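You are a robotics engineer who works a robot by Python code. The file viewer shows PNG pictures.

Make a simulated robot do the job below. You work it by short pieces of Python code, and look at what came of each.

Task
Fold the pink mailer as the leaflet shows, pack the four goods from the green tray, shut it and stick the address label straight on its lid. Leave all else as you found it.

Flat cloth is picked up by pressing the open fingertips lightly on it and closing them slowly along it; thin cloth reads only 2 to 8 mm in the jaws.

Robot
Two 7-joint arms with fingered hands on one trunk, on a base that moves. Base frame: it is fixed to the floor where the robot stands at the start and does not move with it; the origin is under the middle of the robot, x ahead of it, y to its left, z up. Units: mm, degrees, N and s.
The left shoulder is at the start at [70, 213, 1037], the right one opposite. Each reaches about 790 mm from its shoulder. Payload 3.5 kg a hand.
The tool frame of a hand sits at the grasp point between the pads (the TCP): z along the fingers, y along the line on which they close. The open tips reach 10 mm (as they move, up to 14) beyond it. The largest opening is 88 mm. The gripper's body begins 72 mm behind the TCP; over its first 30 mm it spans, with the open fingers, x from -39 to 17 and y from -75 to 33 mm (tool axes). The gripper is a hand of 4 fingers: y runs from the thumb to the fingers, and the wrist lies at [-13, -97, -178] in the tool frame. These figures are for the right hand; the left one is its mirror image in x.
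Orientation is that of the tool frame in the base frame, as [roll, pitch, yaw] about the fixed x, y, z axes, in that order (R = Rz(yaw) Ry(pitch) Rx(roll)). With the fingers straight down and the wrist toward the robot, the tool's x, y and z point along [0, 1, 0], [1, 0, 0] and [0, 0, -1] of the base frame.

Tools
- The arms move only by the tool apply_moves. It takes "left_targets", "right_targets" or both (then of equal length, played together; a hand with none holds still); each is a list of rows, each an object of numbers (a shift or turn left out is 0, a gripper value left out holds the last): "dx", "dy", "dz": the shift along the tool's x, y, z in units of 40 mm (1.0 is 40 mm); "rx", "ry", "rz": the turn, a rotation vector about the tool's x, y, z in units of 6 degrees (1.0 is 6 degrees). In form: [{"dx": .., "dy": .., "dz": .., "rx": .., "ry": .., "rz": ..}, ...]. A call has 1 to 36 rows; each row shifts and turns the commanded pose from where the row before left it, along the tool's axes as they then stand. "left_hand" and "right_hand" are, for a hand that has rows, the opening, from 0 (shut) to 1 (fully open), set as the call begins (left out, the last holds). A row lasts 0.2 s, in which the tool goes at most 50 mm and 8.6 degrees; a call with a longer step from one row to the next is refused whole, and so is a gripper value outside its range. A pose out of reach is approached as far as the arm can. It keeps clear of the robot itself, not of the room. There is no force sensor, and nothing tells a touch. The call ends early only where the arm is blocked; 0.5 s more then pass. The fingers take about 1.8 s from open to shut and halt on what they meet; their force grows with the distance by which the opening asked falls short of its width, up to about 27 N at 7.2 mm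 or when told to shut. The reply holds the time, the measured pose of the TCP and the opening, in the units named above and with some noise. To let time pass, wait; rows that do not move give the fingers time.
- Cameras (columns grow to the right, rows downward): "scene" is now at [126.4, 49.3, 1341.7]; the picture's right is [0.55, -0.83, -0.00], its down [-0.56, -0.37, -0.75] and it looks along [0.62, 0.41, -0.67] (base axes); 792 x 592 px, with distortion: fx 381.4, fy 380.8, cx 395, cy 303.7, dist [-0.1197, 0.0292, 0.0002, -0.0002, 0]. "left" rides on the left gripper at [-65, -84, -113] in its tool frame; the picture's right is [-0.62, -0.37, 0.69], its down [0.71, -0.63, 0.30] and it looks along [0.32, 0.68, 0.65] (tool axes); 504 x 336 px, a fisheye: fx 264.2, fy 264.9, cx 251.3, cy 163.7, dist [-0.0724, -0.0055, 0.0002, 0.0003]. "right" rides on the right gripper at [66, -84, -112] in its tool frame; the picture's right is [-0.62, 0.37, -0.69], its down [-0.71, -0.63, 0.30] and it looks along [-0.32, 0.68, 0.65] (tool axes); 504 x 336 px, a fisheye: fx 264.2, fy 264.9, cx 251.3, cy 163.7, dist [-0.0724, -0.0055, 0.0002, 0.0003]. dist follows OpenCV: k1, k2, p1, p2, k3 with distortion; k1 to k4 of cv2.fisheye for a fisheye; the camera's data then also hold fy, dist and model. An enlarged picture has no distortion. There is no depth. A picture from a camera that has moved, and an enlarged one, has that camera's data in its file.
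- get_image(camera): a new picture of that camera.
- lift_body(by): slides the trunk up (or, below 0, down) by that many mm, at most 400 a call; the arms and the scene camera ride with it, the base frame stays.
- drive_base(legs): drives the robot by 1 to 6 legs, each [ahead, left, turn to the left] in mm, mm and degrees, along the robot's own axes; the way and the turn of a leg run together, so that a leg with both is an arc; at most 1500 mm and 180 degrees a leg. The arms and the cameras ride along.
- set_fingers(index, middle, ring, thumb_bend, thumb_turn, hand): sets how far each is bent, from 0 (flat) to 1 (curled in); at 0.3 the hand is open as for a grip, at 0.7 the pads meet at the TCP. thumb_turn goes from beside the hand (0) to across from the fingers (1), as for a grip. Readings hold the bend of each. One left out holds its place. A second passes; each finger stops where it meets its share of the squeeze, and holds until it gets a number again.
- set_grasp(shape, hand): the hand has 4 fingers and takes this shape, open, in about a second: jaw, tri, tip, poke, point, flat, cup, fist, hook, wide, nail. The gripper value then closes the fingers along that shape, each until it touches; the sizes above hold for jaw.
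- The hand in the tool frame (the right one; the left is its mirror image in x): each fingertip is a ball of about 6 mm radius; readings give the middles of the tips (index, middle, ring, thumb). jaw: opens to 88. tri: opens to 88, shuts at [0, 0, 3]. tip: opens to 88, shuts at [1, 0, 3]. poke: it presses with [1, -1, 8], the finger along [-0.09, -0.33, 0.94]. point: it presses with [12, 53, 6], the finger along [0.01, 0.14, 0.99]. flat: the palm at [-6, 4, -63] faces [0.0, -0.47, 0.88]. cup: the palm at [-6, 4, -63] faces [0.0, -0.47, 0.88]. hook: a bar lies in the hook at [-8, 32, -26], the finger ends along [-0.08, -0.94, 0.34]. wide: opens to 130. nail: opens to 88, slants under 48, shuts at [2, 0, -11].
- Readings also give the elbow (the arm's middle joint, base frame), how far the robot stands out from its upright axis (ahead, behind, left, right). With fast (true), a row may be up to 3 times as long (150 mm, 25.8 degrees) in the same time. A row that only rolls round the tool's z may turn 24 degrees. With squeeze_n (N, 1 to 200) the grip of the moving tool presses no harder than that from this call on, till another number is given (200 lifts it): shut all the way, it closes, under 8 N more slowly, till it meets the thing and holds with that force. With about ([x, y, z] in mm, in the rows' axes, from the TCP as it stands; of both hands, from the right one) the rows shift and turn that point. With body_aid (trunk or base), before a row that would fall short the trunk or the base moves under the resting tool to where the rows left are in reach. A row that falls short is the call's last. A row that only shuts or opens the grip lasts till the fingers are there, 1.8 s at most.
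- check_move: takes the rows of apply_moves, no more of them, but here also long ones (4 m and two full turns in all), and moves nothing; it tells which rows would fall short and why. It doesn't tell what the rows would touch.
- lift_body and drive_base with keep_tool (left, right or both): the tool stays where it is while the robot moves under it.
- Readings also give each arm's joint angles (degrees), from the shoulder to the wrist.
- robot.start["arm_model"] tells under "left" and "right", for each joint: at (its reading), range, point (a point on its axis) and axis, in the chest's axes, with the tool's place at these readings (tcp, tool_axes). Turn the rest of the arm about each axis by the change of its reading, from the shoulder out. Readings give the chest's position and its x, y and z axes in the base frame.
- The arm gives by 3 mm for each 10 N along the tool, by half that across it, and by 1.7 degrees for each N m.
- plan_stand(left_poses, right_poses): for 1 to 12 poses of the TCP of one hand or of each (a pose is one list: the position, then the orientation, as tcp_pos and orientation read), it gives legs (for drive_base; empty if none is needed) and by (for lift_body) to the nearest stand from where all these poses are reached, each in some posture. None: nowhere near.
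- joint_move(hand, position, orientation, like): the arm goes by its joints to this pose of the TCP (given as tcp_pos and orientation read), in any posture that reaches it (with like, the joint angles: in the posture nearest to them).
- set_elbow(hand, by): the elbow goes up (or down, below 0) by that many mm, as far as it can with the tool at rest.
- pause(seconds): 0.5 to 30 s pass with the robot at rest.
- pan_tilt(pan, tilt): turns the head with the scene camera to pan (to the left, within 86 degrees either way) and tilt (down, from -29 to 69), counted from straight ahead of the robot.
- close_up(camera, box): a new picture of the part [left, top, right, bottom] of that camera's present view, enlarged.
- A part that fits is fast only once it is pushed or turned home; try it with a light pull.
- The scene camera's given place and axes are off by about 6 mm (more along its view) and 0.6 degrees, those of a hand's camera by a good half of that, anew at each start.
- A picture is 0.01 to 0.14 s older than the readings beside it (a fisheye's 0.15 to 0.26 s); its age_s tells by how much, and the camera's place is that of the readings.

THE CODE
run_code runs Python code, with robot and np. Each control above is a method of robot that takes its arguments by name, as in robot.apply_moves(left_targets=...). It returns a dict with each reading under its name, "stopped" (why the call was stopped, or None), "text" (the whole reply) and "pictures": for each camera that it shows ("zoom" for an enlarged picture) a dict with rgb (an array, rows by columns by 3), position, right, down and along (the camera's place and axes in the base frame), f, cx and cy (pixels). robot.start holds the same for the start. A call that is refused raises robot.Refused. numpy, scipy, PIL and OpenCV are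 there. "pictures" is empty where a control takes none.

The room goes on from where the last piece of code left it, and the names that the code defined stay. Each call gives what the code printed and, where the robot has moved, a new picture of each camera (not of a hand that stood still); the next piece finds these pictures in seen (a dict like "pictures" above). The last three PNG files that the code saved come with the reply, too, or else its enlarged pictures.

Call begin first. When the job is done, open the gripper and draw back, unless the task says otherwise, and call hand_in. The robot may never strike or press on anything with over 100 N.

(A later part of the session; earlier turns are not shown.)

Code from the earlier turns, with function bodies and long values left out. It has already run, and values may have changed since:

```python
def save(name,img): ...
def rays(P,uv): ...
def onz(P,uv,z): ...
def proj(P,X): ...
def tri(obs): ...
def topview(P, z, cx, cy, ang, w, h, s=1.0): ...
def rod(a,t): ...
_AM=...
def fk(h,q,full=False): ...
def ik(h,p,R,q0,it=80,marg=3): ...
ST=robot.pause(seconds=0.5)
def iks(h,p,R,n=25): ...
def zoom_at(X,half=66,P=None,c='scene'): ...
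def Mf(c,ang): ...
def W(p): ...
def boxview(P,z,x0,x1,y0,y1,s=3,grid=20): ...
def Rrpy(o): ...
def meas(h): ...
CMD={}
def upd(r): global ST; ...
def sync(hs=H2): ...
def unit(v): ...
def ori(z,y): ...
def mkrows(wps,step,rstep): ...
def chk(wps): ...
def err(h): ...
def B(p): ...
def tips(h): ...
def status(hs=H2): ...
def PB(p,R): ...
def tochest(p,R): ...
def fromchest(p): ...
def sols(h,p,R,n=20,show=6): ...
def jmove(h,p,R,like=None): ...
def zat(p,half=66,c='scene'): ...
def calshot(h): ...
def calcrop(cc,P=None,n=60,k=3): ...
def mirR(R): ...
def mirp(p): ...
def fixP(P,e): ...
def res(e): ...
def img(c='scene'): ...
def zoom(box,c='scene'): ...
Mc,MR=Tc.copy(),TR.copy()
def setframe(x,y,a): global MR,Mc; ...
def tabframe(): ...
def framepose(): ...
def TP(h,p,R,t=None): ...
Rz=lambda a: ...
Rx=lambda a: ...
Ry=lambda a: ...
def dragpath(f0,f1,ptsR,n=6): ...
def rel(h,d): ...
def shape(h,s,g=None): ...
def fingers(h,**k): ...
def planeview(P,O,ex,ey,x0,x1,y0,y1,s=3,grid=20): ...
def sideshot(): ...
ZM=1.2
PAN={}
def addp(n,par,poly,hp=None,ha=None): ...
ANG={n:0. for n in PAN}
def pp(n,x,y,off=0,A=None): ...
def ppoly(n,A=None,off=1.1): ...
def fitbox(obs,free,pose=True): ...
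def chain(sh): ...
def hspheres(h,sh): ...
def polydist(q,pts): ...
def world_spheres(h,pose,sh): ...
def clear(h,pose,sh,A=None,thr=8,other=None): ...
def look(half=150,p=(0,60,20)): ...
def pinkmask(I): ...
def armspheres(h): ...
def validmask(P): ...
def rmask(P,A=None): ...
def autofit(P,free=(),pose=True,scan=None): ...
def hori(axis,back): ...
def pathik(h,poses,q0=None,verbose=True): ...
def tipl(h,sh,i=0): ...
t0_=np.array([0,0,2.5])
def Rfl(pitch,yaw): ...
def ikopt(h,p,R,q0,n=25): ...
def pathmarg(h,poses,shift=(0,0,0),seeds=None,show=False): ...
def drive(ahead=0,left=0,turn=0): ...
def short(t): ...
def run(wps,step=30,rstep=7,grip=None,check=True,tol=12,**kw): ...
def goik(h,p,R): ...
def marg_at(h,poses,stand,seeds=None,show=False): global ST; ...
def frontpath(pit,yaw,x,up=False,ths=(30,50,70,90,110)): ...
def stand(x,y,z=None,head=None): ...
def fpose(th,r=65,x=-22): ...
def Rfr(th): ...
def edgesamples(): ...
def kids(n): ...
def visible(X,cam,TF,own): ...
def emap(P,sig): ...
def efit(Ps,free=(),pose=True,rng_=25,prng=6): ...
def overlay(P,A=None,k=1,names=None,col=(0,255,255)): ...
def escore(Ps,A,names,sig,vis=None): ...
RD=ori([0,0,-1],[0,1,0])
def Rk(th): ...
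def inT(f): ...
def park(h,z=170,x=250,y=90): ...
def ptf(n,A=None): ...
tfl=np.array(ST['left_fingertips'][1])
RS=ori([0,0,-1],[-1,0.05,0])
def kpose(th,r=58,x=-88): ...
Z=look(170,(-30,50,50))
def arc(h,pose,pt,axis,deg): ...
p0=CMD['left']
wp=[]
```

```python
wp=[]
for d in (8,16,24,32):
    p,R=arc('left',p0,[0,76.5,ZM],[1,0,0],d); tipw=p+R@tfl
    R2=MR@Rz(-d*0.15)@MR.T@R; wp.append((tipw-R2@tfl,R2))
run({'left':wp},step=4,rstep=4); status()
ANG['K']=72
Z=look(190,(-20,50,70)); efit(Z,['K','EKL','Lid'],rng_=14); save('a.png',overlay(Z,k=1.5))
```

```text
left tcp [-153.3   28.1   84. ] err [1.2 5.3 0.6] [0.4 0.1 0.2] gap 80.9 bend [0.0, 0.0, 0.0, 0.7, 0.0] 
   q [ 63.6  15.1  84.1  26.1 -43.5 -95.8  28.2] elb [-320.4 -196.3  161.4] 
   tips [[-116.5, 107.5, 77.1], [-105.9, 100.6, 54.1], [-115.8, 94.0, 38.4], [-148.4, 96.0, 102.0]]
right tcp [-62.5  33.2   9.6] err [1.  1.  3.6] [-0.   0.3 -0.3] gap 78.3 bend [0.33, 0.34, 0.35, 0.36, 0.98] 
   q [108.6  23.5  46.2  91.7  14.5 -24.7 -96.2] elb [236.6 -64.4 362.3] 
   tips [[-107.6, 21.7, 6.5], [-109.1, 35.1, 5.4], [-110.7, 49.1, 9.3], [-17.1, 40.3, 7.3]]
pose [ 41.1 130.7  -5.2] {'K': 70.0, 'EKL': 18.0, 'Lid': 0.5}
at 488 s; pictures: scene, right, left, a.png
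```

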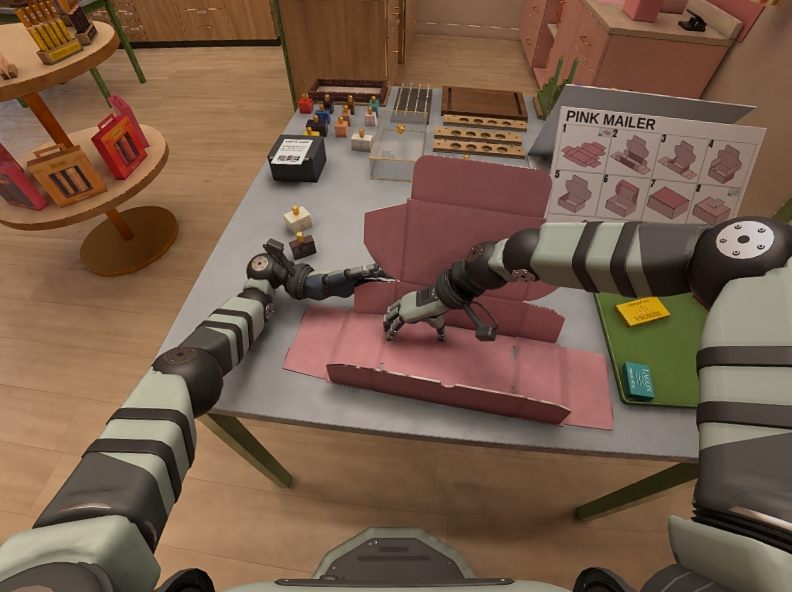

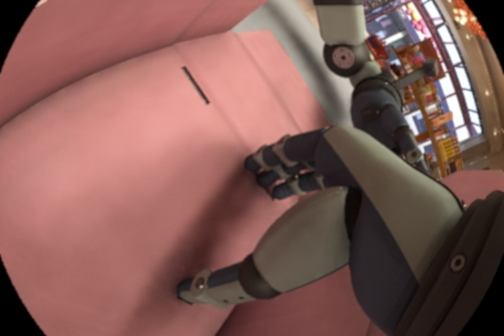

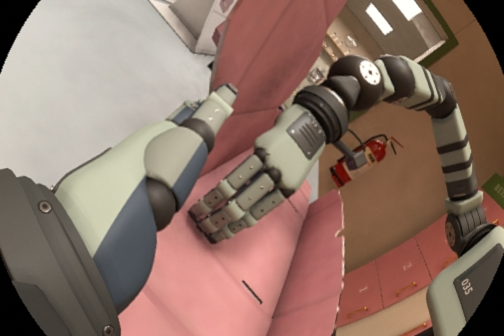

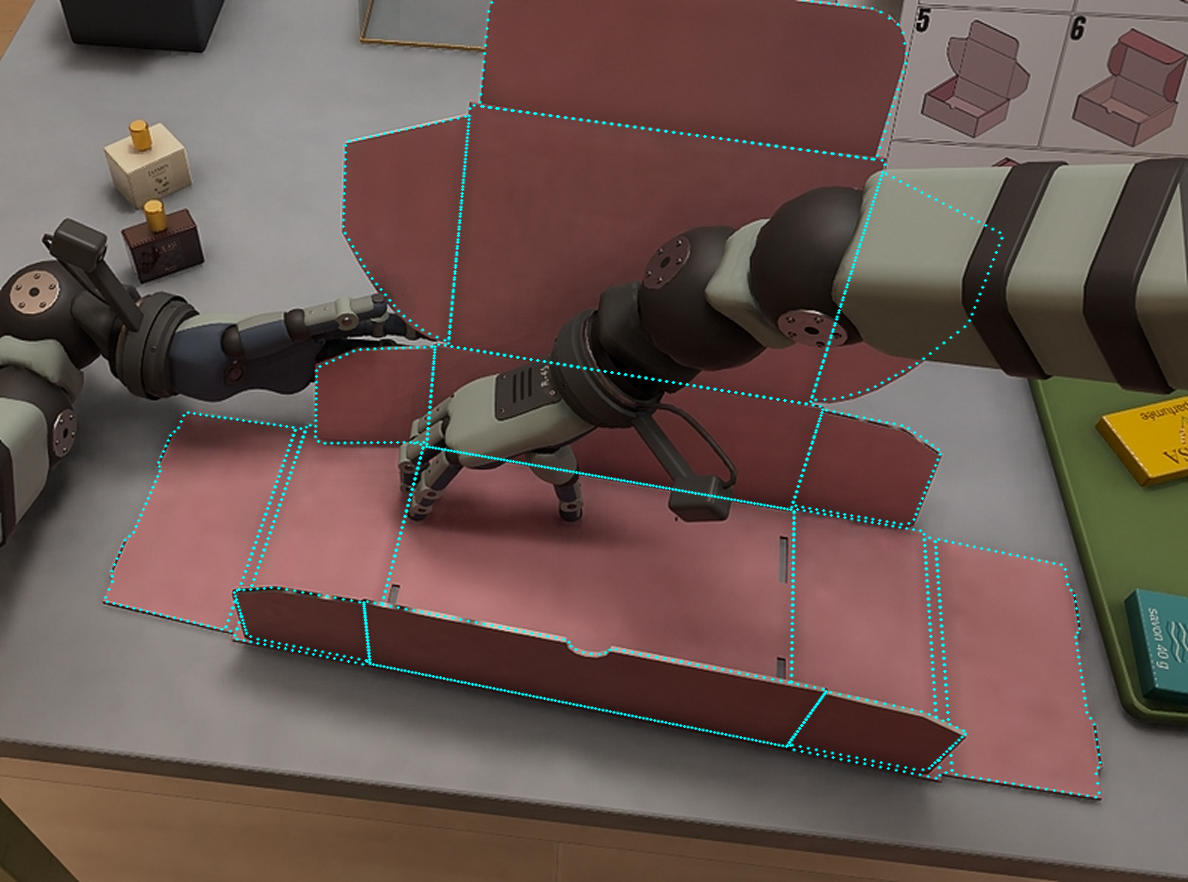

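```python
run({'left':wp[::-1][1:]+[p0]},step=6,rstep=5)
pa=arc('left',p0,[0,76.5,ZM],[1,0,0],-5)
out1=(pa[0]+MR@np.array([-25,-12,-3.]),pa[1]); out2=(pa[0]+MR@np.array([-90,-50,12.]),pa[1]); out3=(pa[0]+MR@np.array([-120,-90,90.]),pa[1])
for p in (pa,out1,out2,out3): print(clear('left',p,'flat',{'K':38,'EKL':0},thr=5))
```

```text
{'K': ('ringtip', -4.4), 'Lid': ('idxtip', -0.5), 'EKL': ('ring2', -7.7), 'WL': ('idxtip', -2.8)}
{'EKL': ('midtip', -6.9)}
{}
{}
at 491 s; pictures: scene, left
```

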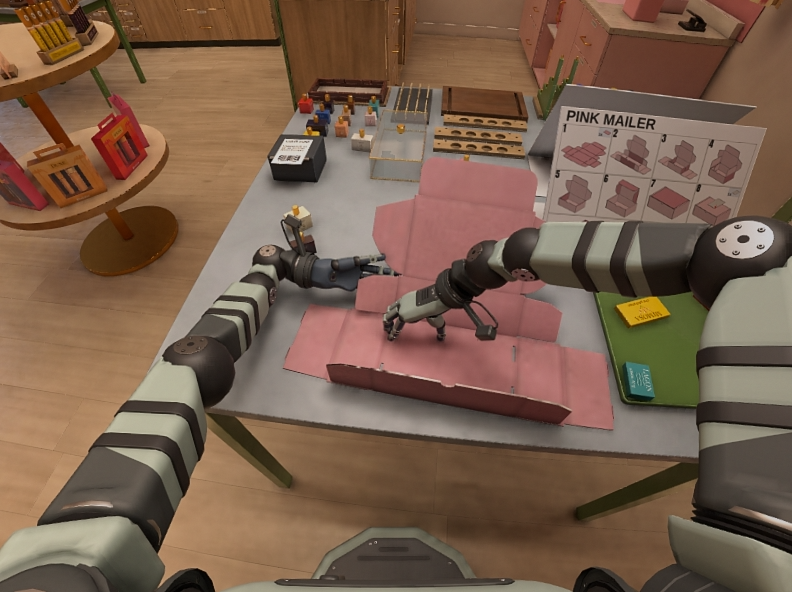

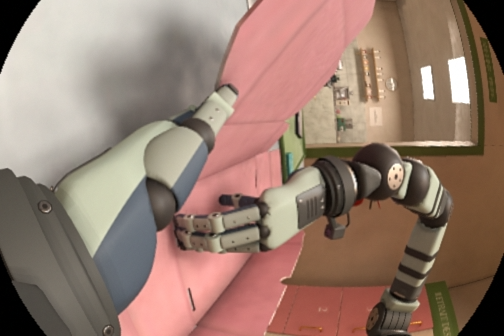

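```python
out1=(pa[0]+MR@np.array([-25,-4,-3.]),pa[1]); out2=(pa[0]+MR@np.array([-90,-22,-3.]),pa[1]); out2b=(pa[0]+MR@np.array([-105,-50,15.]),pa[1])
for p in (out1,out2,out2b): print(clear('left',p,'flat',{'K':38,'EKL':0},thr=5))
run({'left':[pa,out1,out2,out2b]},step=8); run({'left':[out3]})
run({'right':[rel('right',[0,0,30]),rel('right',[20,-20,130])]},step=15); run({'right':[park('right',160,230,90)]})
ANG.update(K=38,EKL=0,Lid=0)
Z=look(190,(0,50,50)); efit(Z,['K','EKL','Lid','F'],rng_=14); save('a.png',overlay(Z,k=1.5))
```

```text
{'EKL': ('ring2', -7.8)}
{'EKL': ('midtip', 4.7)}
{}
Traceback (most recent call last):
  File "code65", line 4, in <module>
    run({'left':[pa,out1,out2,out2b]},step=8); run({'left':[out3]})
    ~~~^^^^^^^^^^^^^^^^^^^^^^^^^^^^^^^^^^^^^^
  File "code35", line 8, in run
    if 'fall short' in t: raise RuntimeError('precheck: '+short(t))
                          ^^^^^^^^^^^^^^^^^^^^^^^^^^^^^^^^^^^^^^^^^
RuntimeError: precheck: left hand would fall short: row 2, 3 (row 2: the arm is stretched; short by 9.0 mm and 0.0 degrees; another posture of the arm reaches the last pose; with body_aid the robot looks for a place from which the rows are in reach)
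at 491 s; pictures: scene
```

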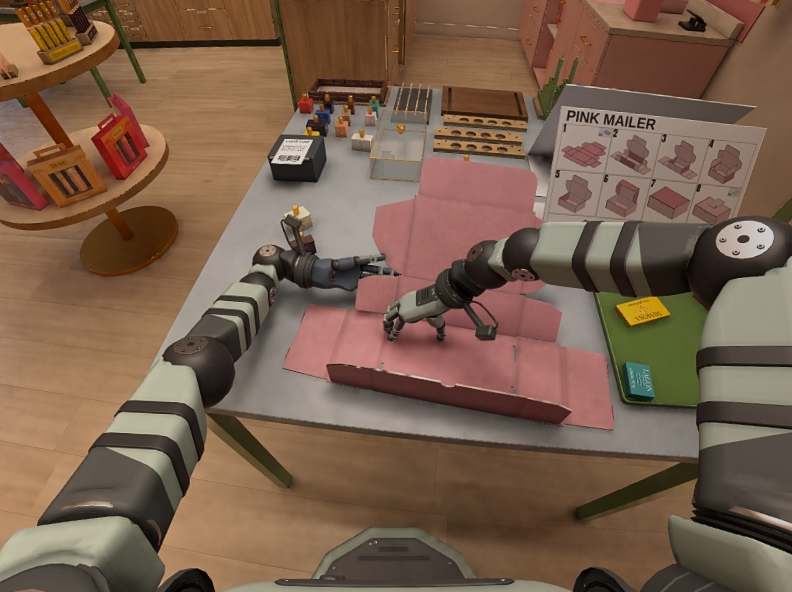

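```python
def about(pose,t,Rbox,d=(0,0,0)):
    "rotate about the tool point t by a box-frame rotation, then shift"
    tw=pose[0]+pose[1]@np.asarray(t,float); R=MR@Rbox@MR.T@pose[1]; return (tw-R@np.asarray(t,float)+MR@np.array(d,float),R)
outs=[about(pa,tfl,Rz(2)),about(pa,tfl,Rz(5),[-25,-2,-2]),about(pa,tfl,Rz(9),[-88,-14,-2]),about(pa,tfl,Rz(12),[-105,-45,15]),about(pa,tfl,Rz(15),[-120,-90,90])]
for p in outs: print(clear('left',p,'flat',{'K':38,'EKL':0},thr=5))
run({'left':outs[:4]},step=8); run({'left':outs[4:]})
run({'right':[rel('right',[0,0,30]),rel('right',[20,-20,130])]},step=15); run({'right':[park('right',160,230,90)]})
ANG.update(K=38,EKL=0,Lid=0)
Z=look(190,(0,50,50)); efit(Z,['K','EKL','Lid','F'],rng_=14); save('a.png',overlay(Z,k=1.5))
```

```text
{'K': ('ringtip', -4.6), 'Lid': ('idxtip', -0.1), 'EKL': ('mid2', -7.6), 'WL': ('idxtip', -2.5)}
{'EKL': ('ring2', -7.4)}
{'EKL': ('midtip', 1.3)}
{}
{}
pose [ 41.  130.7  -5.2] {'K': 35.5, 'EKL': 7.5, 'Lid': -0.5, 'F': 89.5}
at 502 s; pictures: scene, right, left, a.png
```

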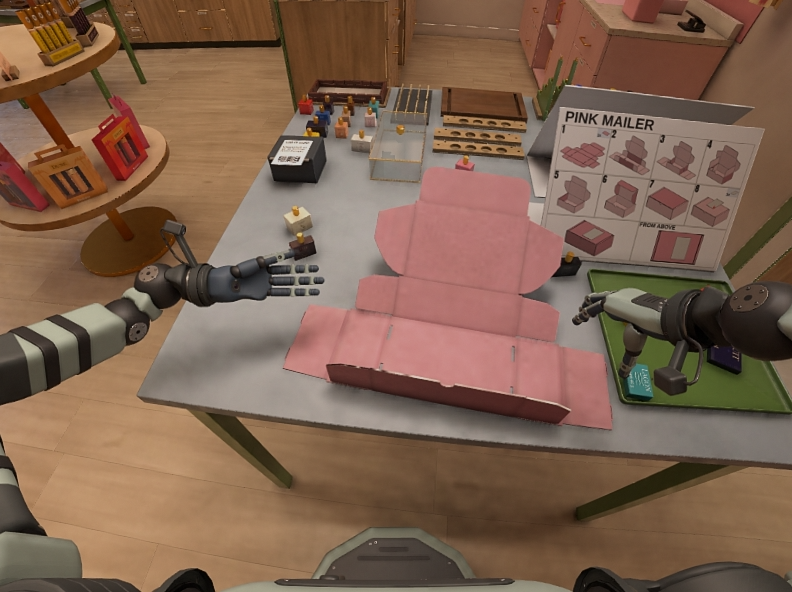

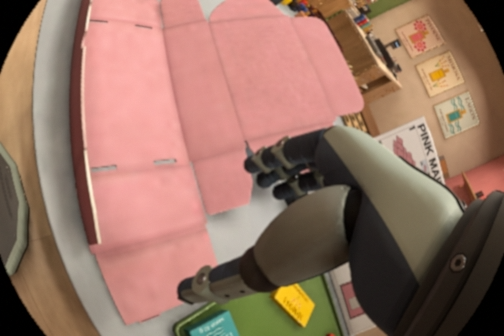

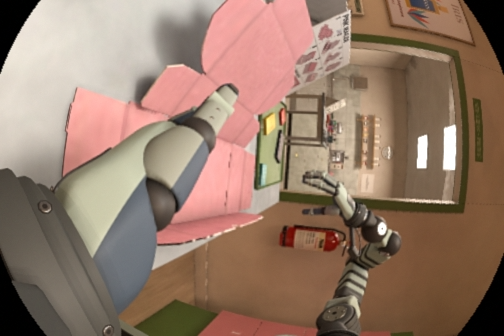

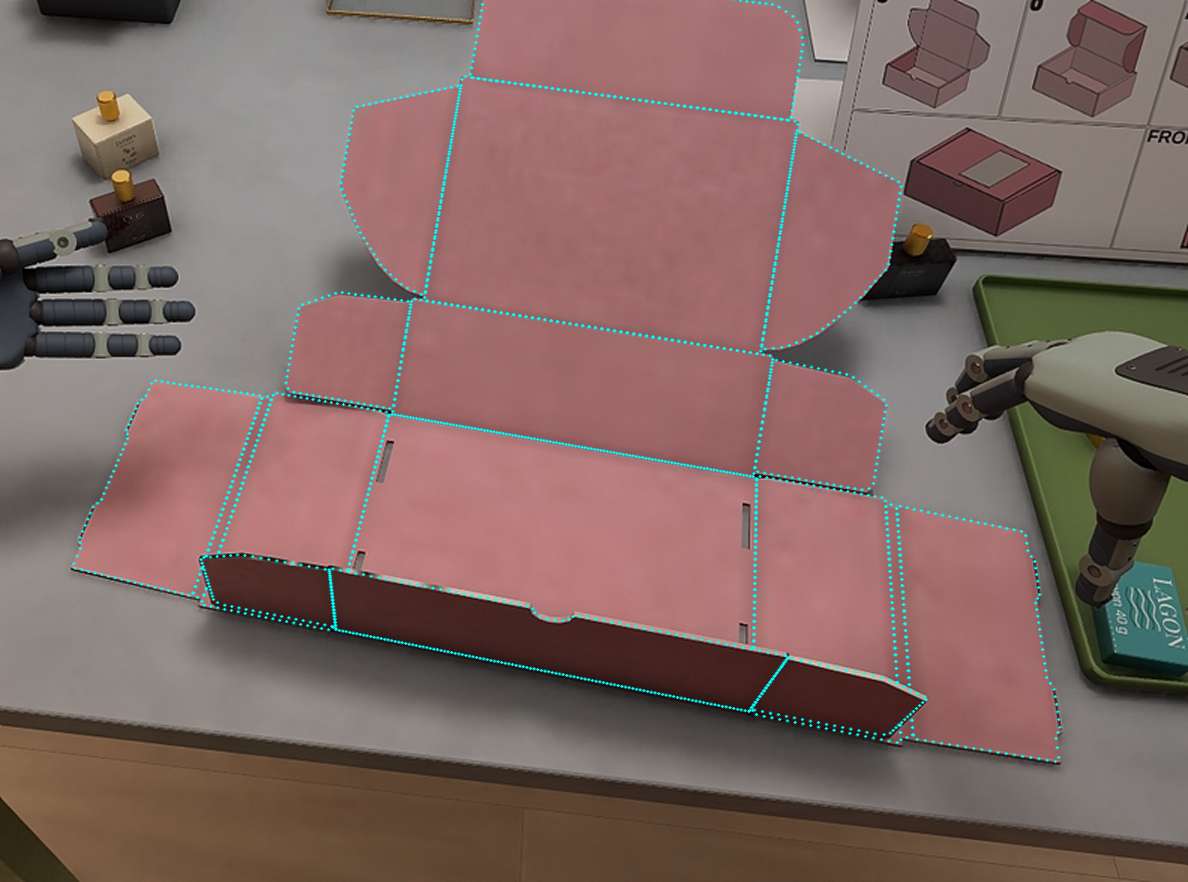

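```python
def carry(h,target,x=-80,z=56,tilt=-8,lift=0,n=5,sq=25,wall='F',release=True):
    Rg=Rx(tilt)@RD; f0=np.array(framepose()); g=pp('F',x,-76.5-z+ZM); g[1]+=1
    up=PB(g+[0,0,70],Rg); dn=PB(g,Rg); wp=[]
    for k in range(1,n+1):
        setframe(*(f0+(np.array(target)-f0)*k/n)); wp.append(PB(g+[0,0,lift],Rg))
    last=PB(g,Rg); setframe(*f0)
    t=chk({h:[up,dn]+wp})
    if 'fall short' in t: raise RuntimeError(short(t))
    run({h:[up]},grip={h:0.45}); run({h:[dn]},step=15); run({h:[dn]},grip={h:0},squeeze_n=sq)
    if lift: run({h:[PB(g+[0,0,lift],Rg)]},step=5)
    run({h:wp+[last]},step=6,rstep=2); setframe(*target)
    if release:
        run({h:[last]},grip={h:0.45}); run({h:[rel(h,[0,0,70])]},step=20)
carry('right',(5,112,14))
run({'right':[park('right',160,230,90)]})
Z=look(190,(0,50,50)); efit(Z,['K','F'],rng_=10,prng=10); save('a.png',overlay(Z,k=1.5))
```

```text
Traceback (most recent call last):
  File "code67", line 16, in <module>
    run({'right':[park('right',160,230,90)]})
    ~~~^^^^^^^^^^^^^^^^^^^^^^^^^^^^^^^^^^^^^^
  File "code35", line 8, in run
    if 'fall short' in t: raise RuntimeError('precheck: '+short(t))
                          ^^^^^^^^^^^^^^^^^^^^^^^^^^^^^^^^^^^^^^^^^
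RuntimeError: precheck: right hand would fall short: row 1 (row 1: joint 4 at its end (1 is at the shoulder); short by 184.0 mm and 11.0 degrees; another posture of the arm reaches the last pose; with body_aid the robot looks for a place from which the rows are in reach)
at 515 s; pictures: scene, right
```

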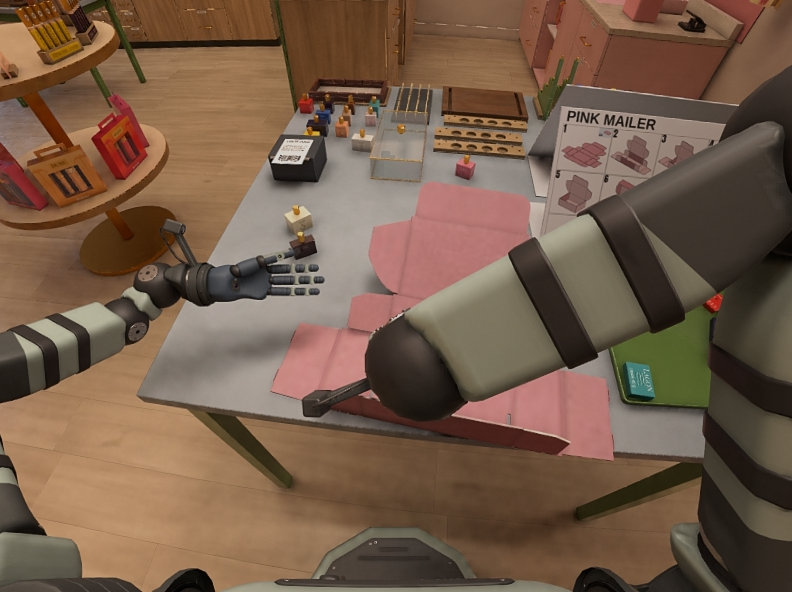

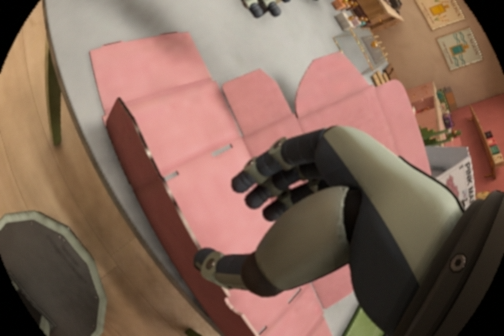

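```python
run({'right':[inT(lambda:PB([0,100,150],ori([0,0,-1],[-0.6,0.8,0]))),park('right',160,230,110)]})
setframe(25,80,-6)
Z=look(190,(0,50,50)); autofit(Z,[],scan=[8,4,2,1]); efit(Z,['K','F'],rng_=10); save('a.png',overlay(Z,k=1.5))
```

```text
pose [32.  83.  -5.7] {} cost 25286
pose [32.4 82.2 -5.7] {'K': 34.0, 'F': 91.0}
at 518 s; pictures: scene, right, a.png
```

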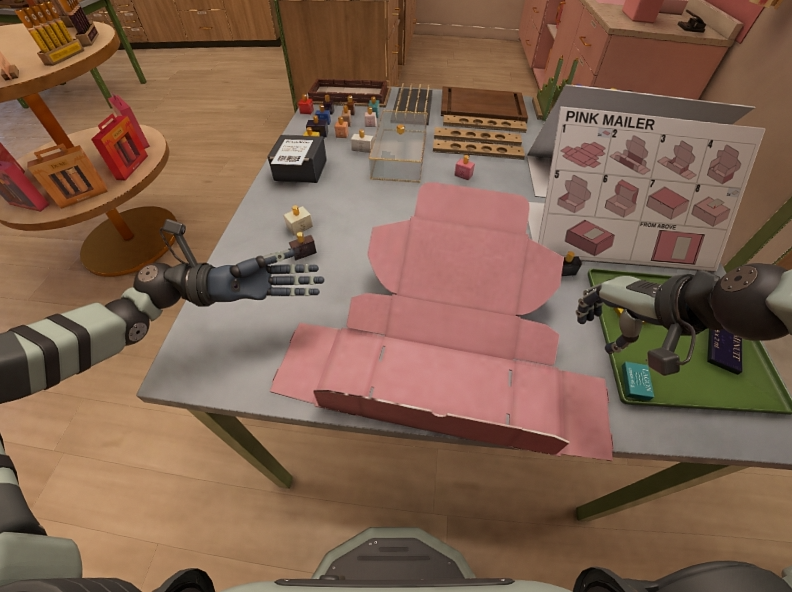

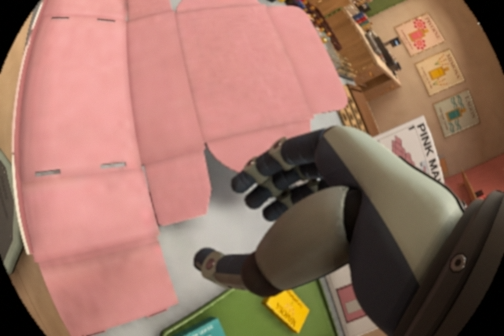

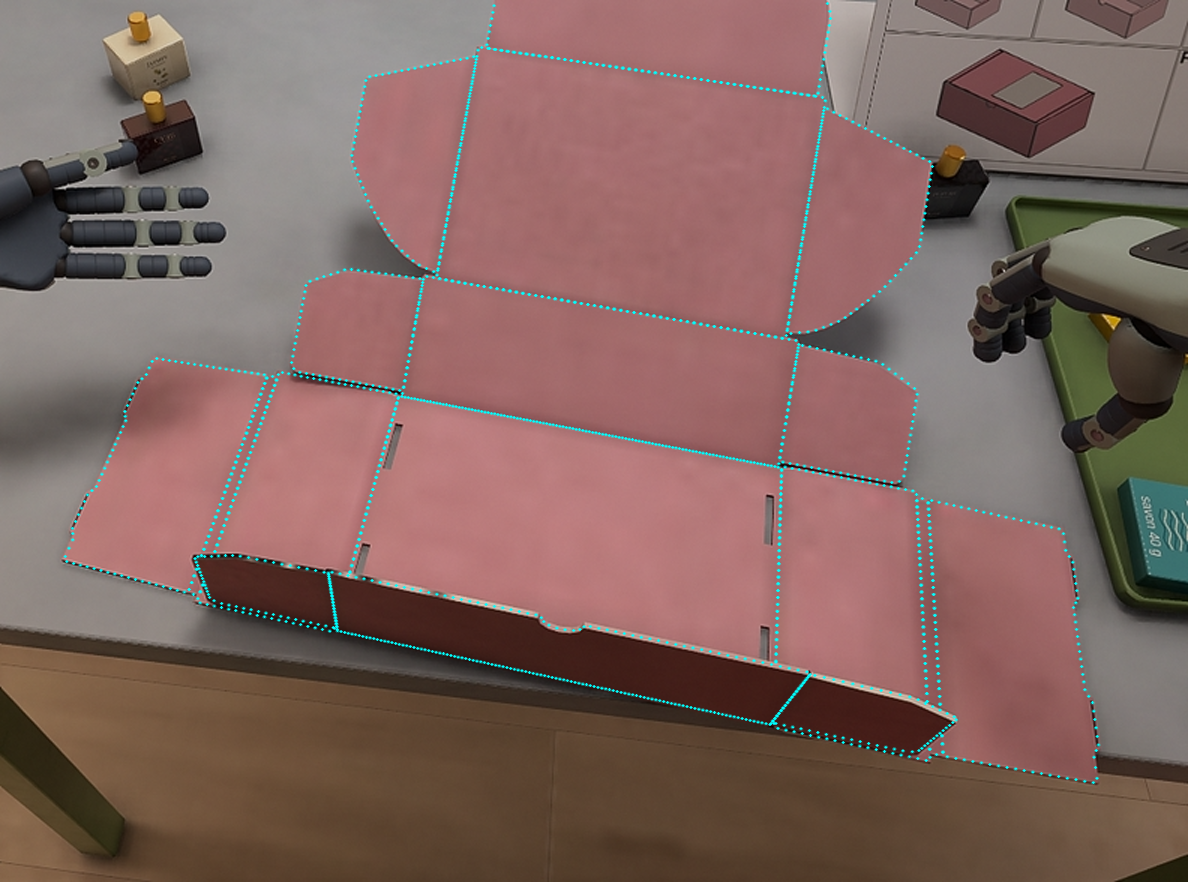

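```python
run({'left':[rel('left',[-20,-30,50])],'right':[rel('right',[-20,20,10])]})
stand(5,-295,None,-3)
Z=look(200,(0,50,50)); efit(Z,['K'],rng_=6)
def Rk(th):
    psi=np.interp(th,[25,45,60,90],[-3,-9,-14,-22]); inp=np.interp(th,[20,50,100],[3,-8,-5])
    return Rx(th)@Rz(inp)@Ry(psi)@hori([1,0,0],[0,0,-1])
def kpose(th,r=58,x=-85): return TP('left',pp('K',x,76.5+r,-7.1,{'K':th}),Rk(th),tfl)
RH=ori([0,0,-1],[-0.1,1,0])
hold=[TP('right',[-65,-15,125],RH,t0_),TP('right',[-65,-15,14],RH,t0_),TP('right',[-65,-21,2.5],RH,t0_)]
ins=[about(kpose(24,62,-235),tfl,Rz(8),[0,-10,70]),about(kpose(24,62,-215),tfl,Rz(4)),kpose(24,62,-150),kpose(24,62,-85)]
for p in ins: print(clear('left',p,'flat',thr=8))
for th in (35,45,60,75,90,110,126): print(th,clear('left',kpose(th),'flat',{'K':th},thr=3,other=('right',hold[-1],0.8)),clear('right',hold[-1],0.8,{'K':th},thr=12))
print(short(chk({'left':ins+[kpose(t) for t in (45,70,90,126)]})),short(chk({'right':hold})))
print(np.round(pathmarg('left',ins+[kpose(t) for t in (45,70,90,126)])[0]),np.round(pathmarg('right',hold)[0]))
```

```text
stand [   5.3 -294.1  291.9] -2.8
pose [32.4 81.8 -5.7] {'K': 34.5}
{}
{}
{}
{'K': ('ring2', 2.4), 'Lid': ('idx2', 6.2), 'EKL': ('palm', -11.1), 'WL': ('th2', -4.7)}
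35 {'K': ('idx2', -6.9), 'Lid': ('idx2', -7.1), 'EKL': ('palm', -9.7), 'WL': ('idx2', -4.9)} {'base': ('midtip', -6.3), 'F': ('th2', 5.9), 'table': ('midtip', -4.0)}
45 {'K': ('idxtip', -5.6), 'Lid': ('idxtip', -6.4), 'EKL': ('palm', -9.8), 'WL': ('idx2', -5.0)} {'base': ('midtip', -6.3), 'F': ('th2', 5.9), 'table': ('midtip', -4.0)}
60 {'K': ('idxtip', -5.0), 'Lid': ('idxtip', -5.7), 'EKL': ('palm', -1.8), 'WL': ('thtip', -6.4)} {'base': ('midtip', -6.3), 'F': ('th2', 5.9), 'table': ('midtip', -4.0)}
75 {'K': ('idxtip', -4.6), 'Lid': ('idxtip', -5.0), 'EKL': ('idx2', 1.1), 'WL': ('th2', -7.2)} {'base': ('midtip', -6.3), 'F': ('th2', 5.9), 'table': ('midtip', -4.0)}
90 {'K': ('idxtip', -4.1), 'Lid': ('idxtip', -4.4), 'EKL': ('idx2', 2.8), 'WL': ('th2', -2.7)} {'base': ('midtip', -6.3), 'F': ('th2', 5.9), 'table': ('midtip', -4.0)}
110 {'K': ('idxtip', -4.1), 'Lid': ('idxtip', -4.4), 'EKL': ('idx2', 2.7), 'WL': ('th2', -2.7)} {'base': ('midtip', -6.3), 'F': ('th2', 5.9), 'table': ('midtip', -4.0)}
126 {'K': ('idxtip', -4.1), 'Lid': ('idxtip', -4.4), 'EKL': ('idx2', 2.7), 'WL': ('th2', -2.7), 'otherhand': ('idxtip', 'idx1', 21.9)} {'base': ('midtip', -6.3), 'F': ('th2', 5.9), 'K': ('ring1', 8.2), 'Lid': ('mcp', 6.7), 'table': ('midtip', -4.0)}
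every row is in reach every row is in reach
[37. 29. 35. 46. 35. 30. 30. 52.] [13.  4.  3.]
at 522 s; pictures: scene, right, left, 542_zoom.png
```

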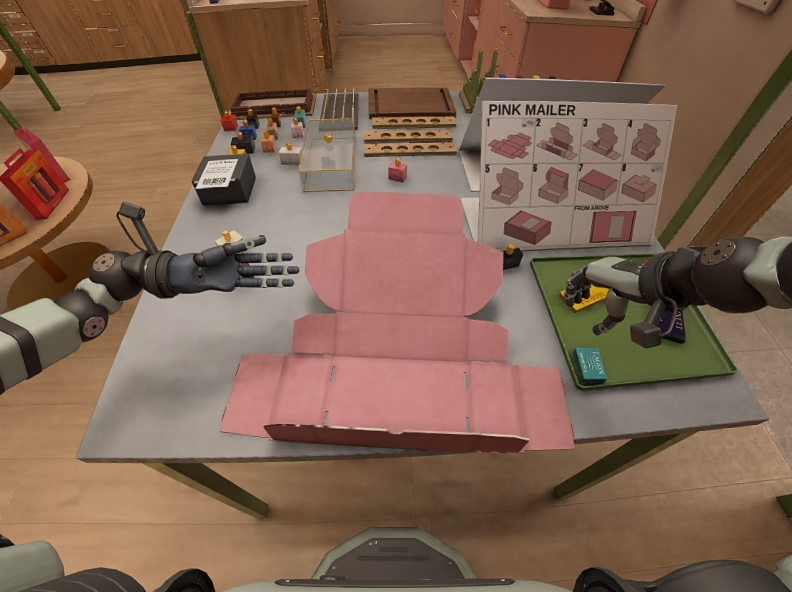

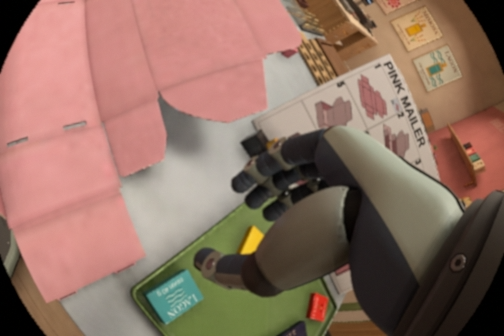

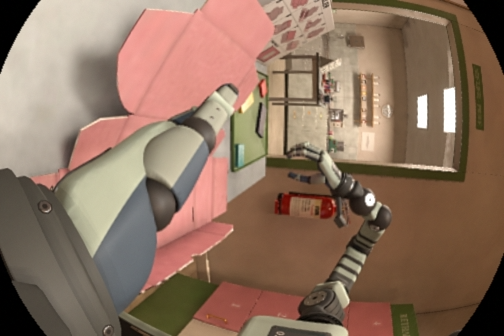

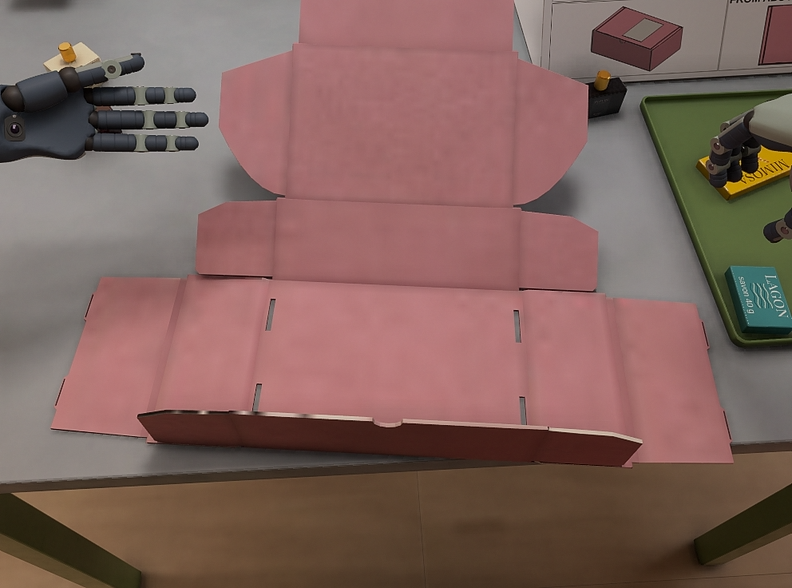

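```python
RH=ori([0,0,-1],[-0.3,0.95,0])
hold=[TP('right',[-55,-15,125],RH,t0_),TP('right',[-55,-15,14],RH,t0_),TP('right',[-55,-24,2.5],RH,t0_)]
hold[1]=TP('right',[-55,-24,14],RH,t0_)
print(clear('right',hold[-1],0.8,{'K':124},thr=12),np.round(pathmarg('right',hold)[0]))
def kpose(th,r=53,x=-85): return TP('left',pp('K',x,76.5+r,-9,{'K':th}),Rk(th),tfl)
ins=[about(kpose(24,62,-235),tfl,Rz(8),[0,-10,70]),about(kpose(24,60,-215),tfl,Rz(4)),kpose(24,58,-150),kpose(24,56,-85)]
run({'right':hold[:1]},grip={'right':0.8}); run({'right':hold[1:2]},step=15); run({'right':hold[2:]},step=4); status(['right'])
run({'left':ins[:2]},step=20); run({'left':ins[2:]},step=8)
run({'left':[kpose(t) for t in (35,45,55,65,75,88)]},step=5,rstep=5); status()
ANG['K']=88
Z=look(200,(0,30,80)); efit(Z,['K'],rng_=12); save('a.png',overlay(Z,k=1.5))
```

```text
{'base': ('midtip', -6.3), 'F': ('th2', 4.6), 'K': ('ring1', 10.6), 'Lid': ('mcp', 9.5), 'table': ('midtip', -4.0)} [17.  9.  9.]
right tcp [-56.8 -21.7   9.5] err [-1.8  2.3  4.5] [0.7 0.1 0.1] gap 66.6 bend [0.39, 0.4, 0.38, 0.39, 0.99] 
   q [118.5 -14.8  59.4 124.2  63.4  28.9  32.6] elb [110.1 -53.3 413.5] 
   tips [[-74.7, 16.3, 7.1], [-60.3, 19.2, 8.0], [-46.8, 24.6, 10.4], [-44.1, -63.0, 6.4]]
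left tcp [-150.5   28.2   72.3] err [1.  0.5 0.7] [-0.3 -0.2  0.1] gap 0.0 bend [0.0, 0.0, 0.0, 0.7, 0.0] 
   q [ 65.4  37.1  69.4  54.4 -70.5 -92.6  34.3] elb [-369.6 -105.8  180.2] 
   tips [[-90.7, 89.7, 73.6], [-83.8, 87.8, 54.4], [-93.8, 87.1, 36.8], [-127.3, 88.3, 101.8]]
right tcp [-58.6 -22.6  10.8] err [-3.6  1.4  5.8] [ 0.5  0.4 -0. ] gap 66.4 bend [0.43, 0.39, 0.38, 0.4, 0.99] 
   q [118.5 -14.6  59.5 124.3  63.2  28.9  32.6] elb [110.3 -51.4 413.5] 
   tips [[-74.0, 9.2, 8.0], [-61.4, 18.1, 9.0], [-48.5, 23.7, 11.5], [-46.1, -59.4, 7.3]]
pose [31.8 82.5 -5.9] {'K': 88.0}
at 539 s; pictures: scene, right, left, a.png
```

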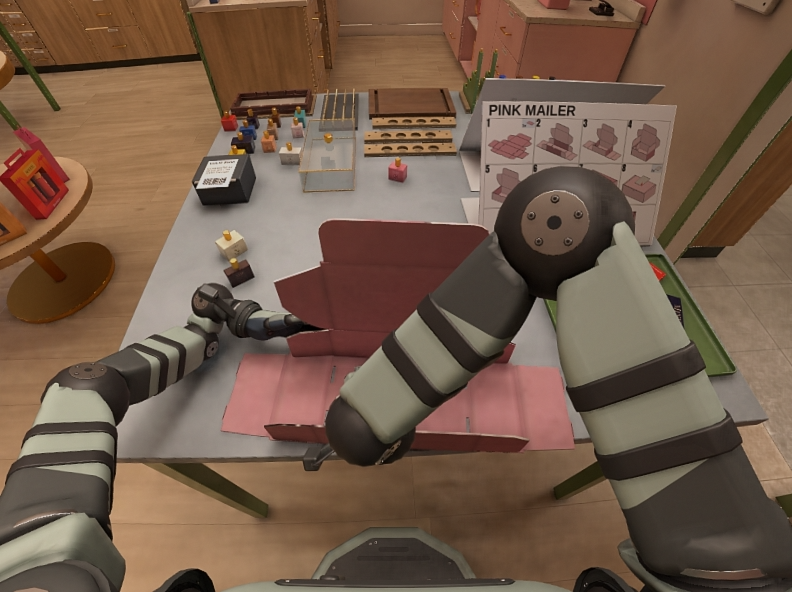

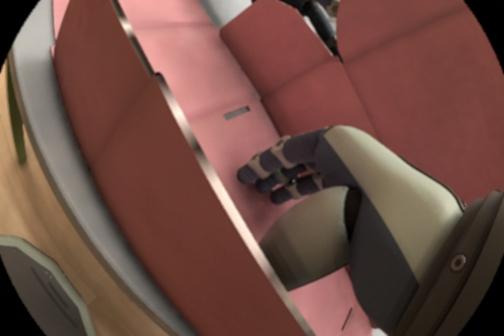

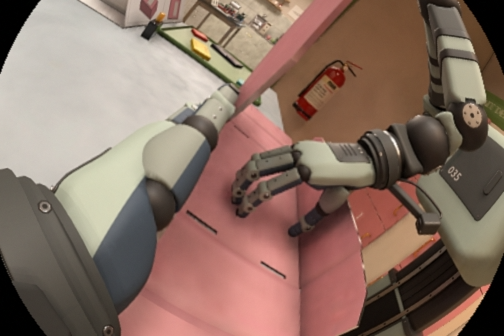

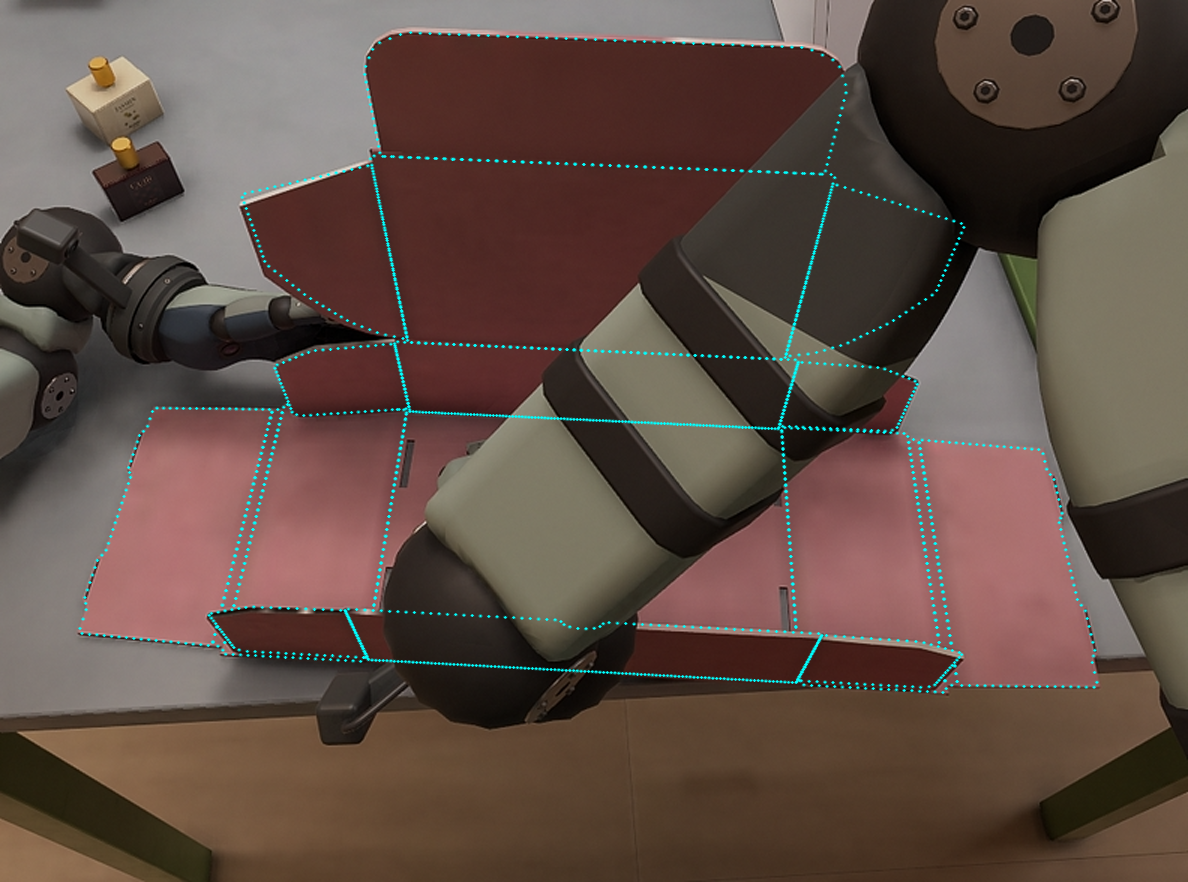

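```python
def armclear(h,q,A=None):
    pts=B(fromchest(fk(h,q,True)[2])); X=np.r_[np.linspace(pts[3],pts[4],12),np.linspace(pts[4],pts[5],4),np.linspace(pts[2],pts[3],8)]; r=np.r_[np.linspace(52,38,12),[38]*4,[52]*8]; best=(1e9,'')
    for n in PAN:
        R,t=ptf(n,A); L=(X-t)@R; d=np.hypot(polydist(PAN[n]['poly'],L[:,:2]),L[:,2]-ZM)-r
        if d.min()<best[0]: best=(round(float(d.min())),n)
    return best
def family(h,pose,q0=None,n=10,st=8):
    q0=np.array(ST[h+'_joint angles'] if q0 is None else q0,float); p,R=tochest(*pose); q0,_=ik(h,p,R,q0); out=[q0]; m=_AM[h]['rng']
    for sg in (1,-1):
        q=q0.copy(); prev=None
        for k in range(n):
            pp_,RR,pts,ax=fk(h,q,True); J=np.r_[np.cross(ax,pp_-pts).T,200*ax.T]; nv=np.linalg.svd(J)[2][-1]
            if prev is None: nv=nv*np.sign(nv[2])*sg
            elif nv@prev<0: nv=-nv
            prev=nv; q,e=ik(h,p,R,q+nv*st,marg=0.5)
            if e>1: break
            out=out+[q] if sg>0 else [q]+out
    return out
for q in family('right',CMD['right']): print(q,B(fromchest(fk('right',q,True)[2][3])),[armclear('right',q,{'K':k}) for k in (115,120,125)])
```

```text
[128.3 -22.5  51.2 124.5  48.3  26.   35.7] [ 77.3 -88.3 443.2] [(40, 'T'), (22, 'T'), (2, 'T')]
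[128.3 -22.5  51.2 124.5  48.3  26.   35.7] [ 77.3 -88.3 443.2] [(40, 'T'), (22, 'T'), (2, 'T')]
[128.3 -22.5  51.2 124.5  48.3  26.   35.7] [ 77.3 -88.3 443.2] [(40, 'T'), (22, 'T'), (2, 'T')]
[128.3 -22.5  51.2 124.5  48.3  26.   35.7] [ 77.3 -88.3 443.2] [(40, 'T'), (22, 'T'), (2, 'T')]
[128.3 -22.5  51.2 124.5  48.3  26.   35.7] [ 77.3 -88.3 443.2] [(40, 'T'), (22, 'T'), (2, 'T')]
[128.3 -22.5  51.2 124.5  48.3  26.   35.7] [ 77.3 -88.3 443.2] [(40, 'T'), (22, 'T'), (2, 'T')]
[128.3 -22.5  51.2 124.5  48.3  26.   35.7] [ 77.3 -88.3 443.2] [(40, 'T'), (22, 'T'), (2, 'T')]
[128.4 -22.5  51.2 124.5  48.2  26.   35.7] [ 77.3 -88.4 443.4] [(40, 'T'), (22, 'T'), (2, 'T')]
[125.5 -20.4  53.  124.3  52.   26.7  34.7] [ 85.9 -77.5 435.5] [(36, 'T'), (19, 'T'), (2, 'T')]
[121.5 -17.5  55.6 123.9  57.3  27.9  33.1] [ 98.2 -63.  422.8] [(30, 'T'), (15, 'T'), (1, 'T')]
[117.4 -14.9  58.5 123.6  62.6  29.2  31.7] [109.7 -50.2 408.4] [(23, 'T'), (11, 'T'), (-1, 'T')]
[113.2 -12.3  61.5 123.1  67.8  30.6  30.2] [120.7 -38.8 392.3] [(16, 'T'), (4, 'T'), (-4, 'T')]
[109.  -10.1  64.6 122.7  73.   32.1  28.9] [130.6 -29.3 374.9] [(7, 'T'), (-2, 'T'), (-7, 'T')]
[104.7  -8.1  67.9 122.2  78.2  33.7  27.7] [139.4 -21.6 356.4] [(-2, 'T'), (-8, 'T'), (-11, 'T')]
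[100.4  -6.5  71.3 121.7  83.4  35.3  26.6] [147.  -15.8 337.1] [(-13, 'T'), (-16, 'T'), (-16, 'T')]
[100.3  -6.4  71.4 121.7  83.5  35.4  26.6] [147.3 -15.7 336.6] [(-14, 'T'), (-16, 'T'), (-16, 'T')]
[100.3  -6.4  71.4 121.7  83.5  35.4  26.6] [147.3 -15.7 336.6] [(-14, 'T'), (-16, 'T'), (-16, 'T')]
[100.3  -6.4  71.4 121.7  83.5  35.4  26.6] [147.3 -15.7 336.6] [(-14, 'T'), (-16, 'T'), (-16, 'T')]
[100.3  -6.4  71.4 121.7  83.5  35.4  26.6] [147.3 -15.7 336.6] [(-14, 'T'), (-16, 'T'), (-16, 'T')]
[100.3  -6.4  71.4 121.7  83.5  35.4  26.6] [147.3 -15.7 336.6] [(-14, 'T'), (-16, 'T'), (-16, 'T')]
[100.3  -6.4  71.4 121.7  83.5  35.4  26.6] [147.3 -15.7 336.6] [(-14, 'T'), (-16, 'T'), (-16, 'T')]
at 539 s; pictures: none, as the robot has not moved
```

```python
run({'left':[kpose(t) for t in (96,104,112,118,123)]},step=4,rstep=4); status()
ANG['K']=121
Z=look(220,(0,0,90)); efit(Z,['K'],rng_=10); save('a.png',overlay(Z))
run({'left':[kpose(t) for t in (110,95,80,68)]},step=6,rstep=5)
ANG['K']=88
Z=look(200,(0,30,80)); efit(Z,['K','Lid','EKL','WL'],rng_=12); save('b.png',overlay(Z,k=1.5))
```

```text
left tcp [-152.2   -2.9   31.9] err [-0.   0.   1.3] [-0.1 -0.1  0.3] gap 80.7 bend [0.0, 0.0, 0.0, 0.71, 0.0] 
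   q [ 94.1  31.7  11.   74.9 -74.7 -55.8 -20.4] elb [-363.3  -74.2  289.1] 
   tips [[-93.6, 44.6, 68.8], [-85.1, 55.6, 51.8], [-94.9, 65.1, 37.1], [-130.2, 28.1, 90.5]]
right tcp [-58.  -22.8  10.4] err [-3.7  2.   5.4] [ 0.5  0.2 -0. ] gap 70.0 bend [0.38, 0.4, 0.38, 0.38, 0.99] 
   q [117.6 -15.3  58.7 123.6  63.1  29.5  32.4] elb [109.7 -51.6 413.7] 
   tips [[-74.7, 14.2, 6.1], [-60.3, 17.3, 8.2], [-48.0, 23.5, 11.2], [-46.0, -62.3, 8.0]]
pose [31.1 79.5 -4.9] {'K': 119.0}
pose [31.5 79.5 -5.1] {'K': 76.0, 'Lid': -2.0, 'EKL': 4.0, 'WL': 0.0}
at 546 s; pictures: scene, right, left, a.png, b.png
```

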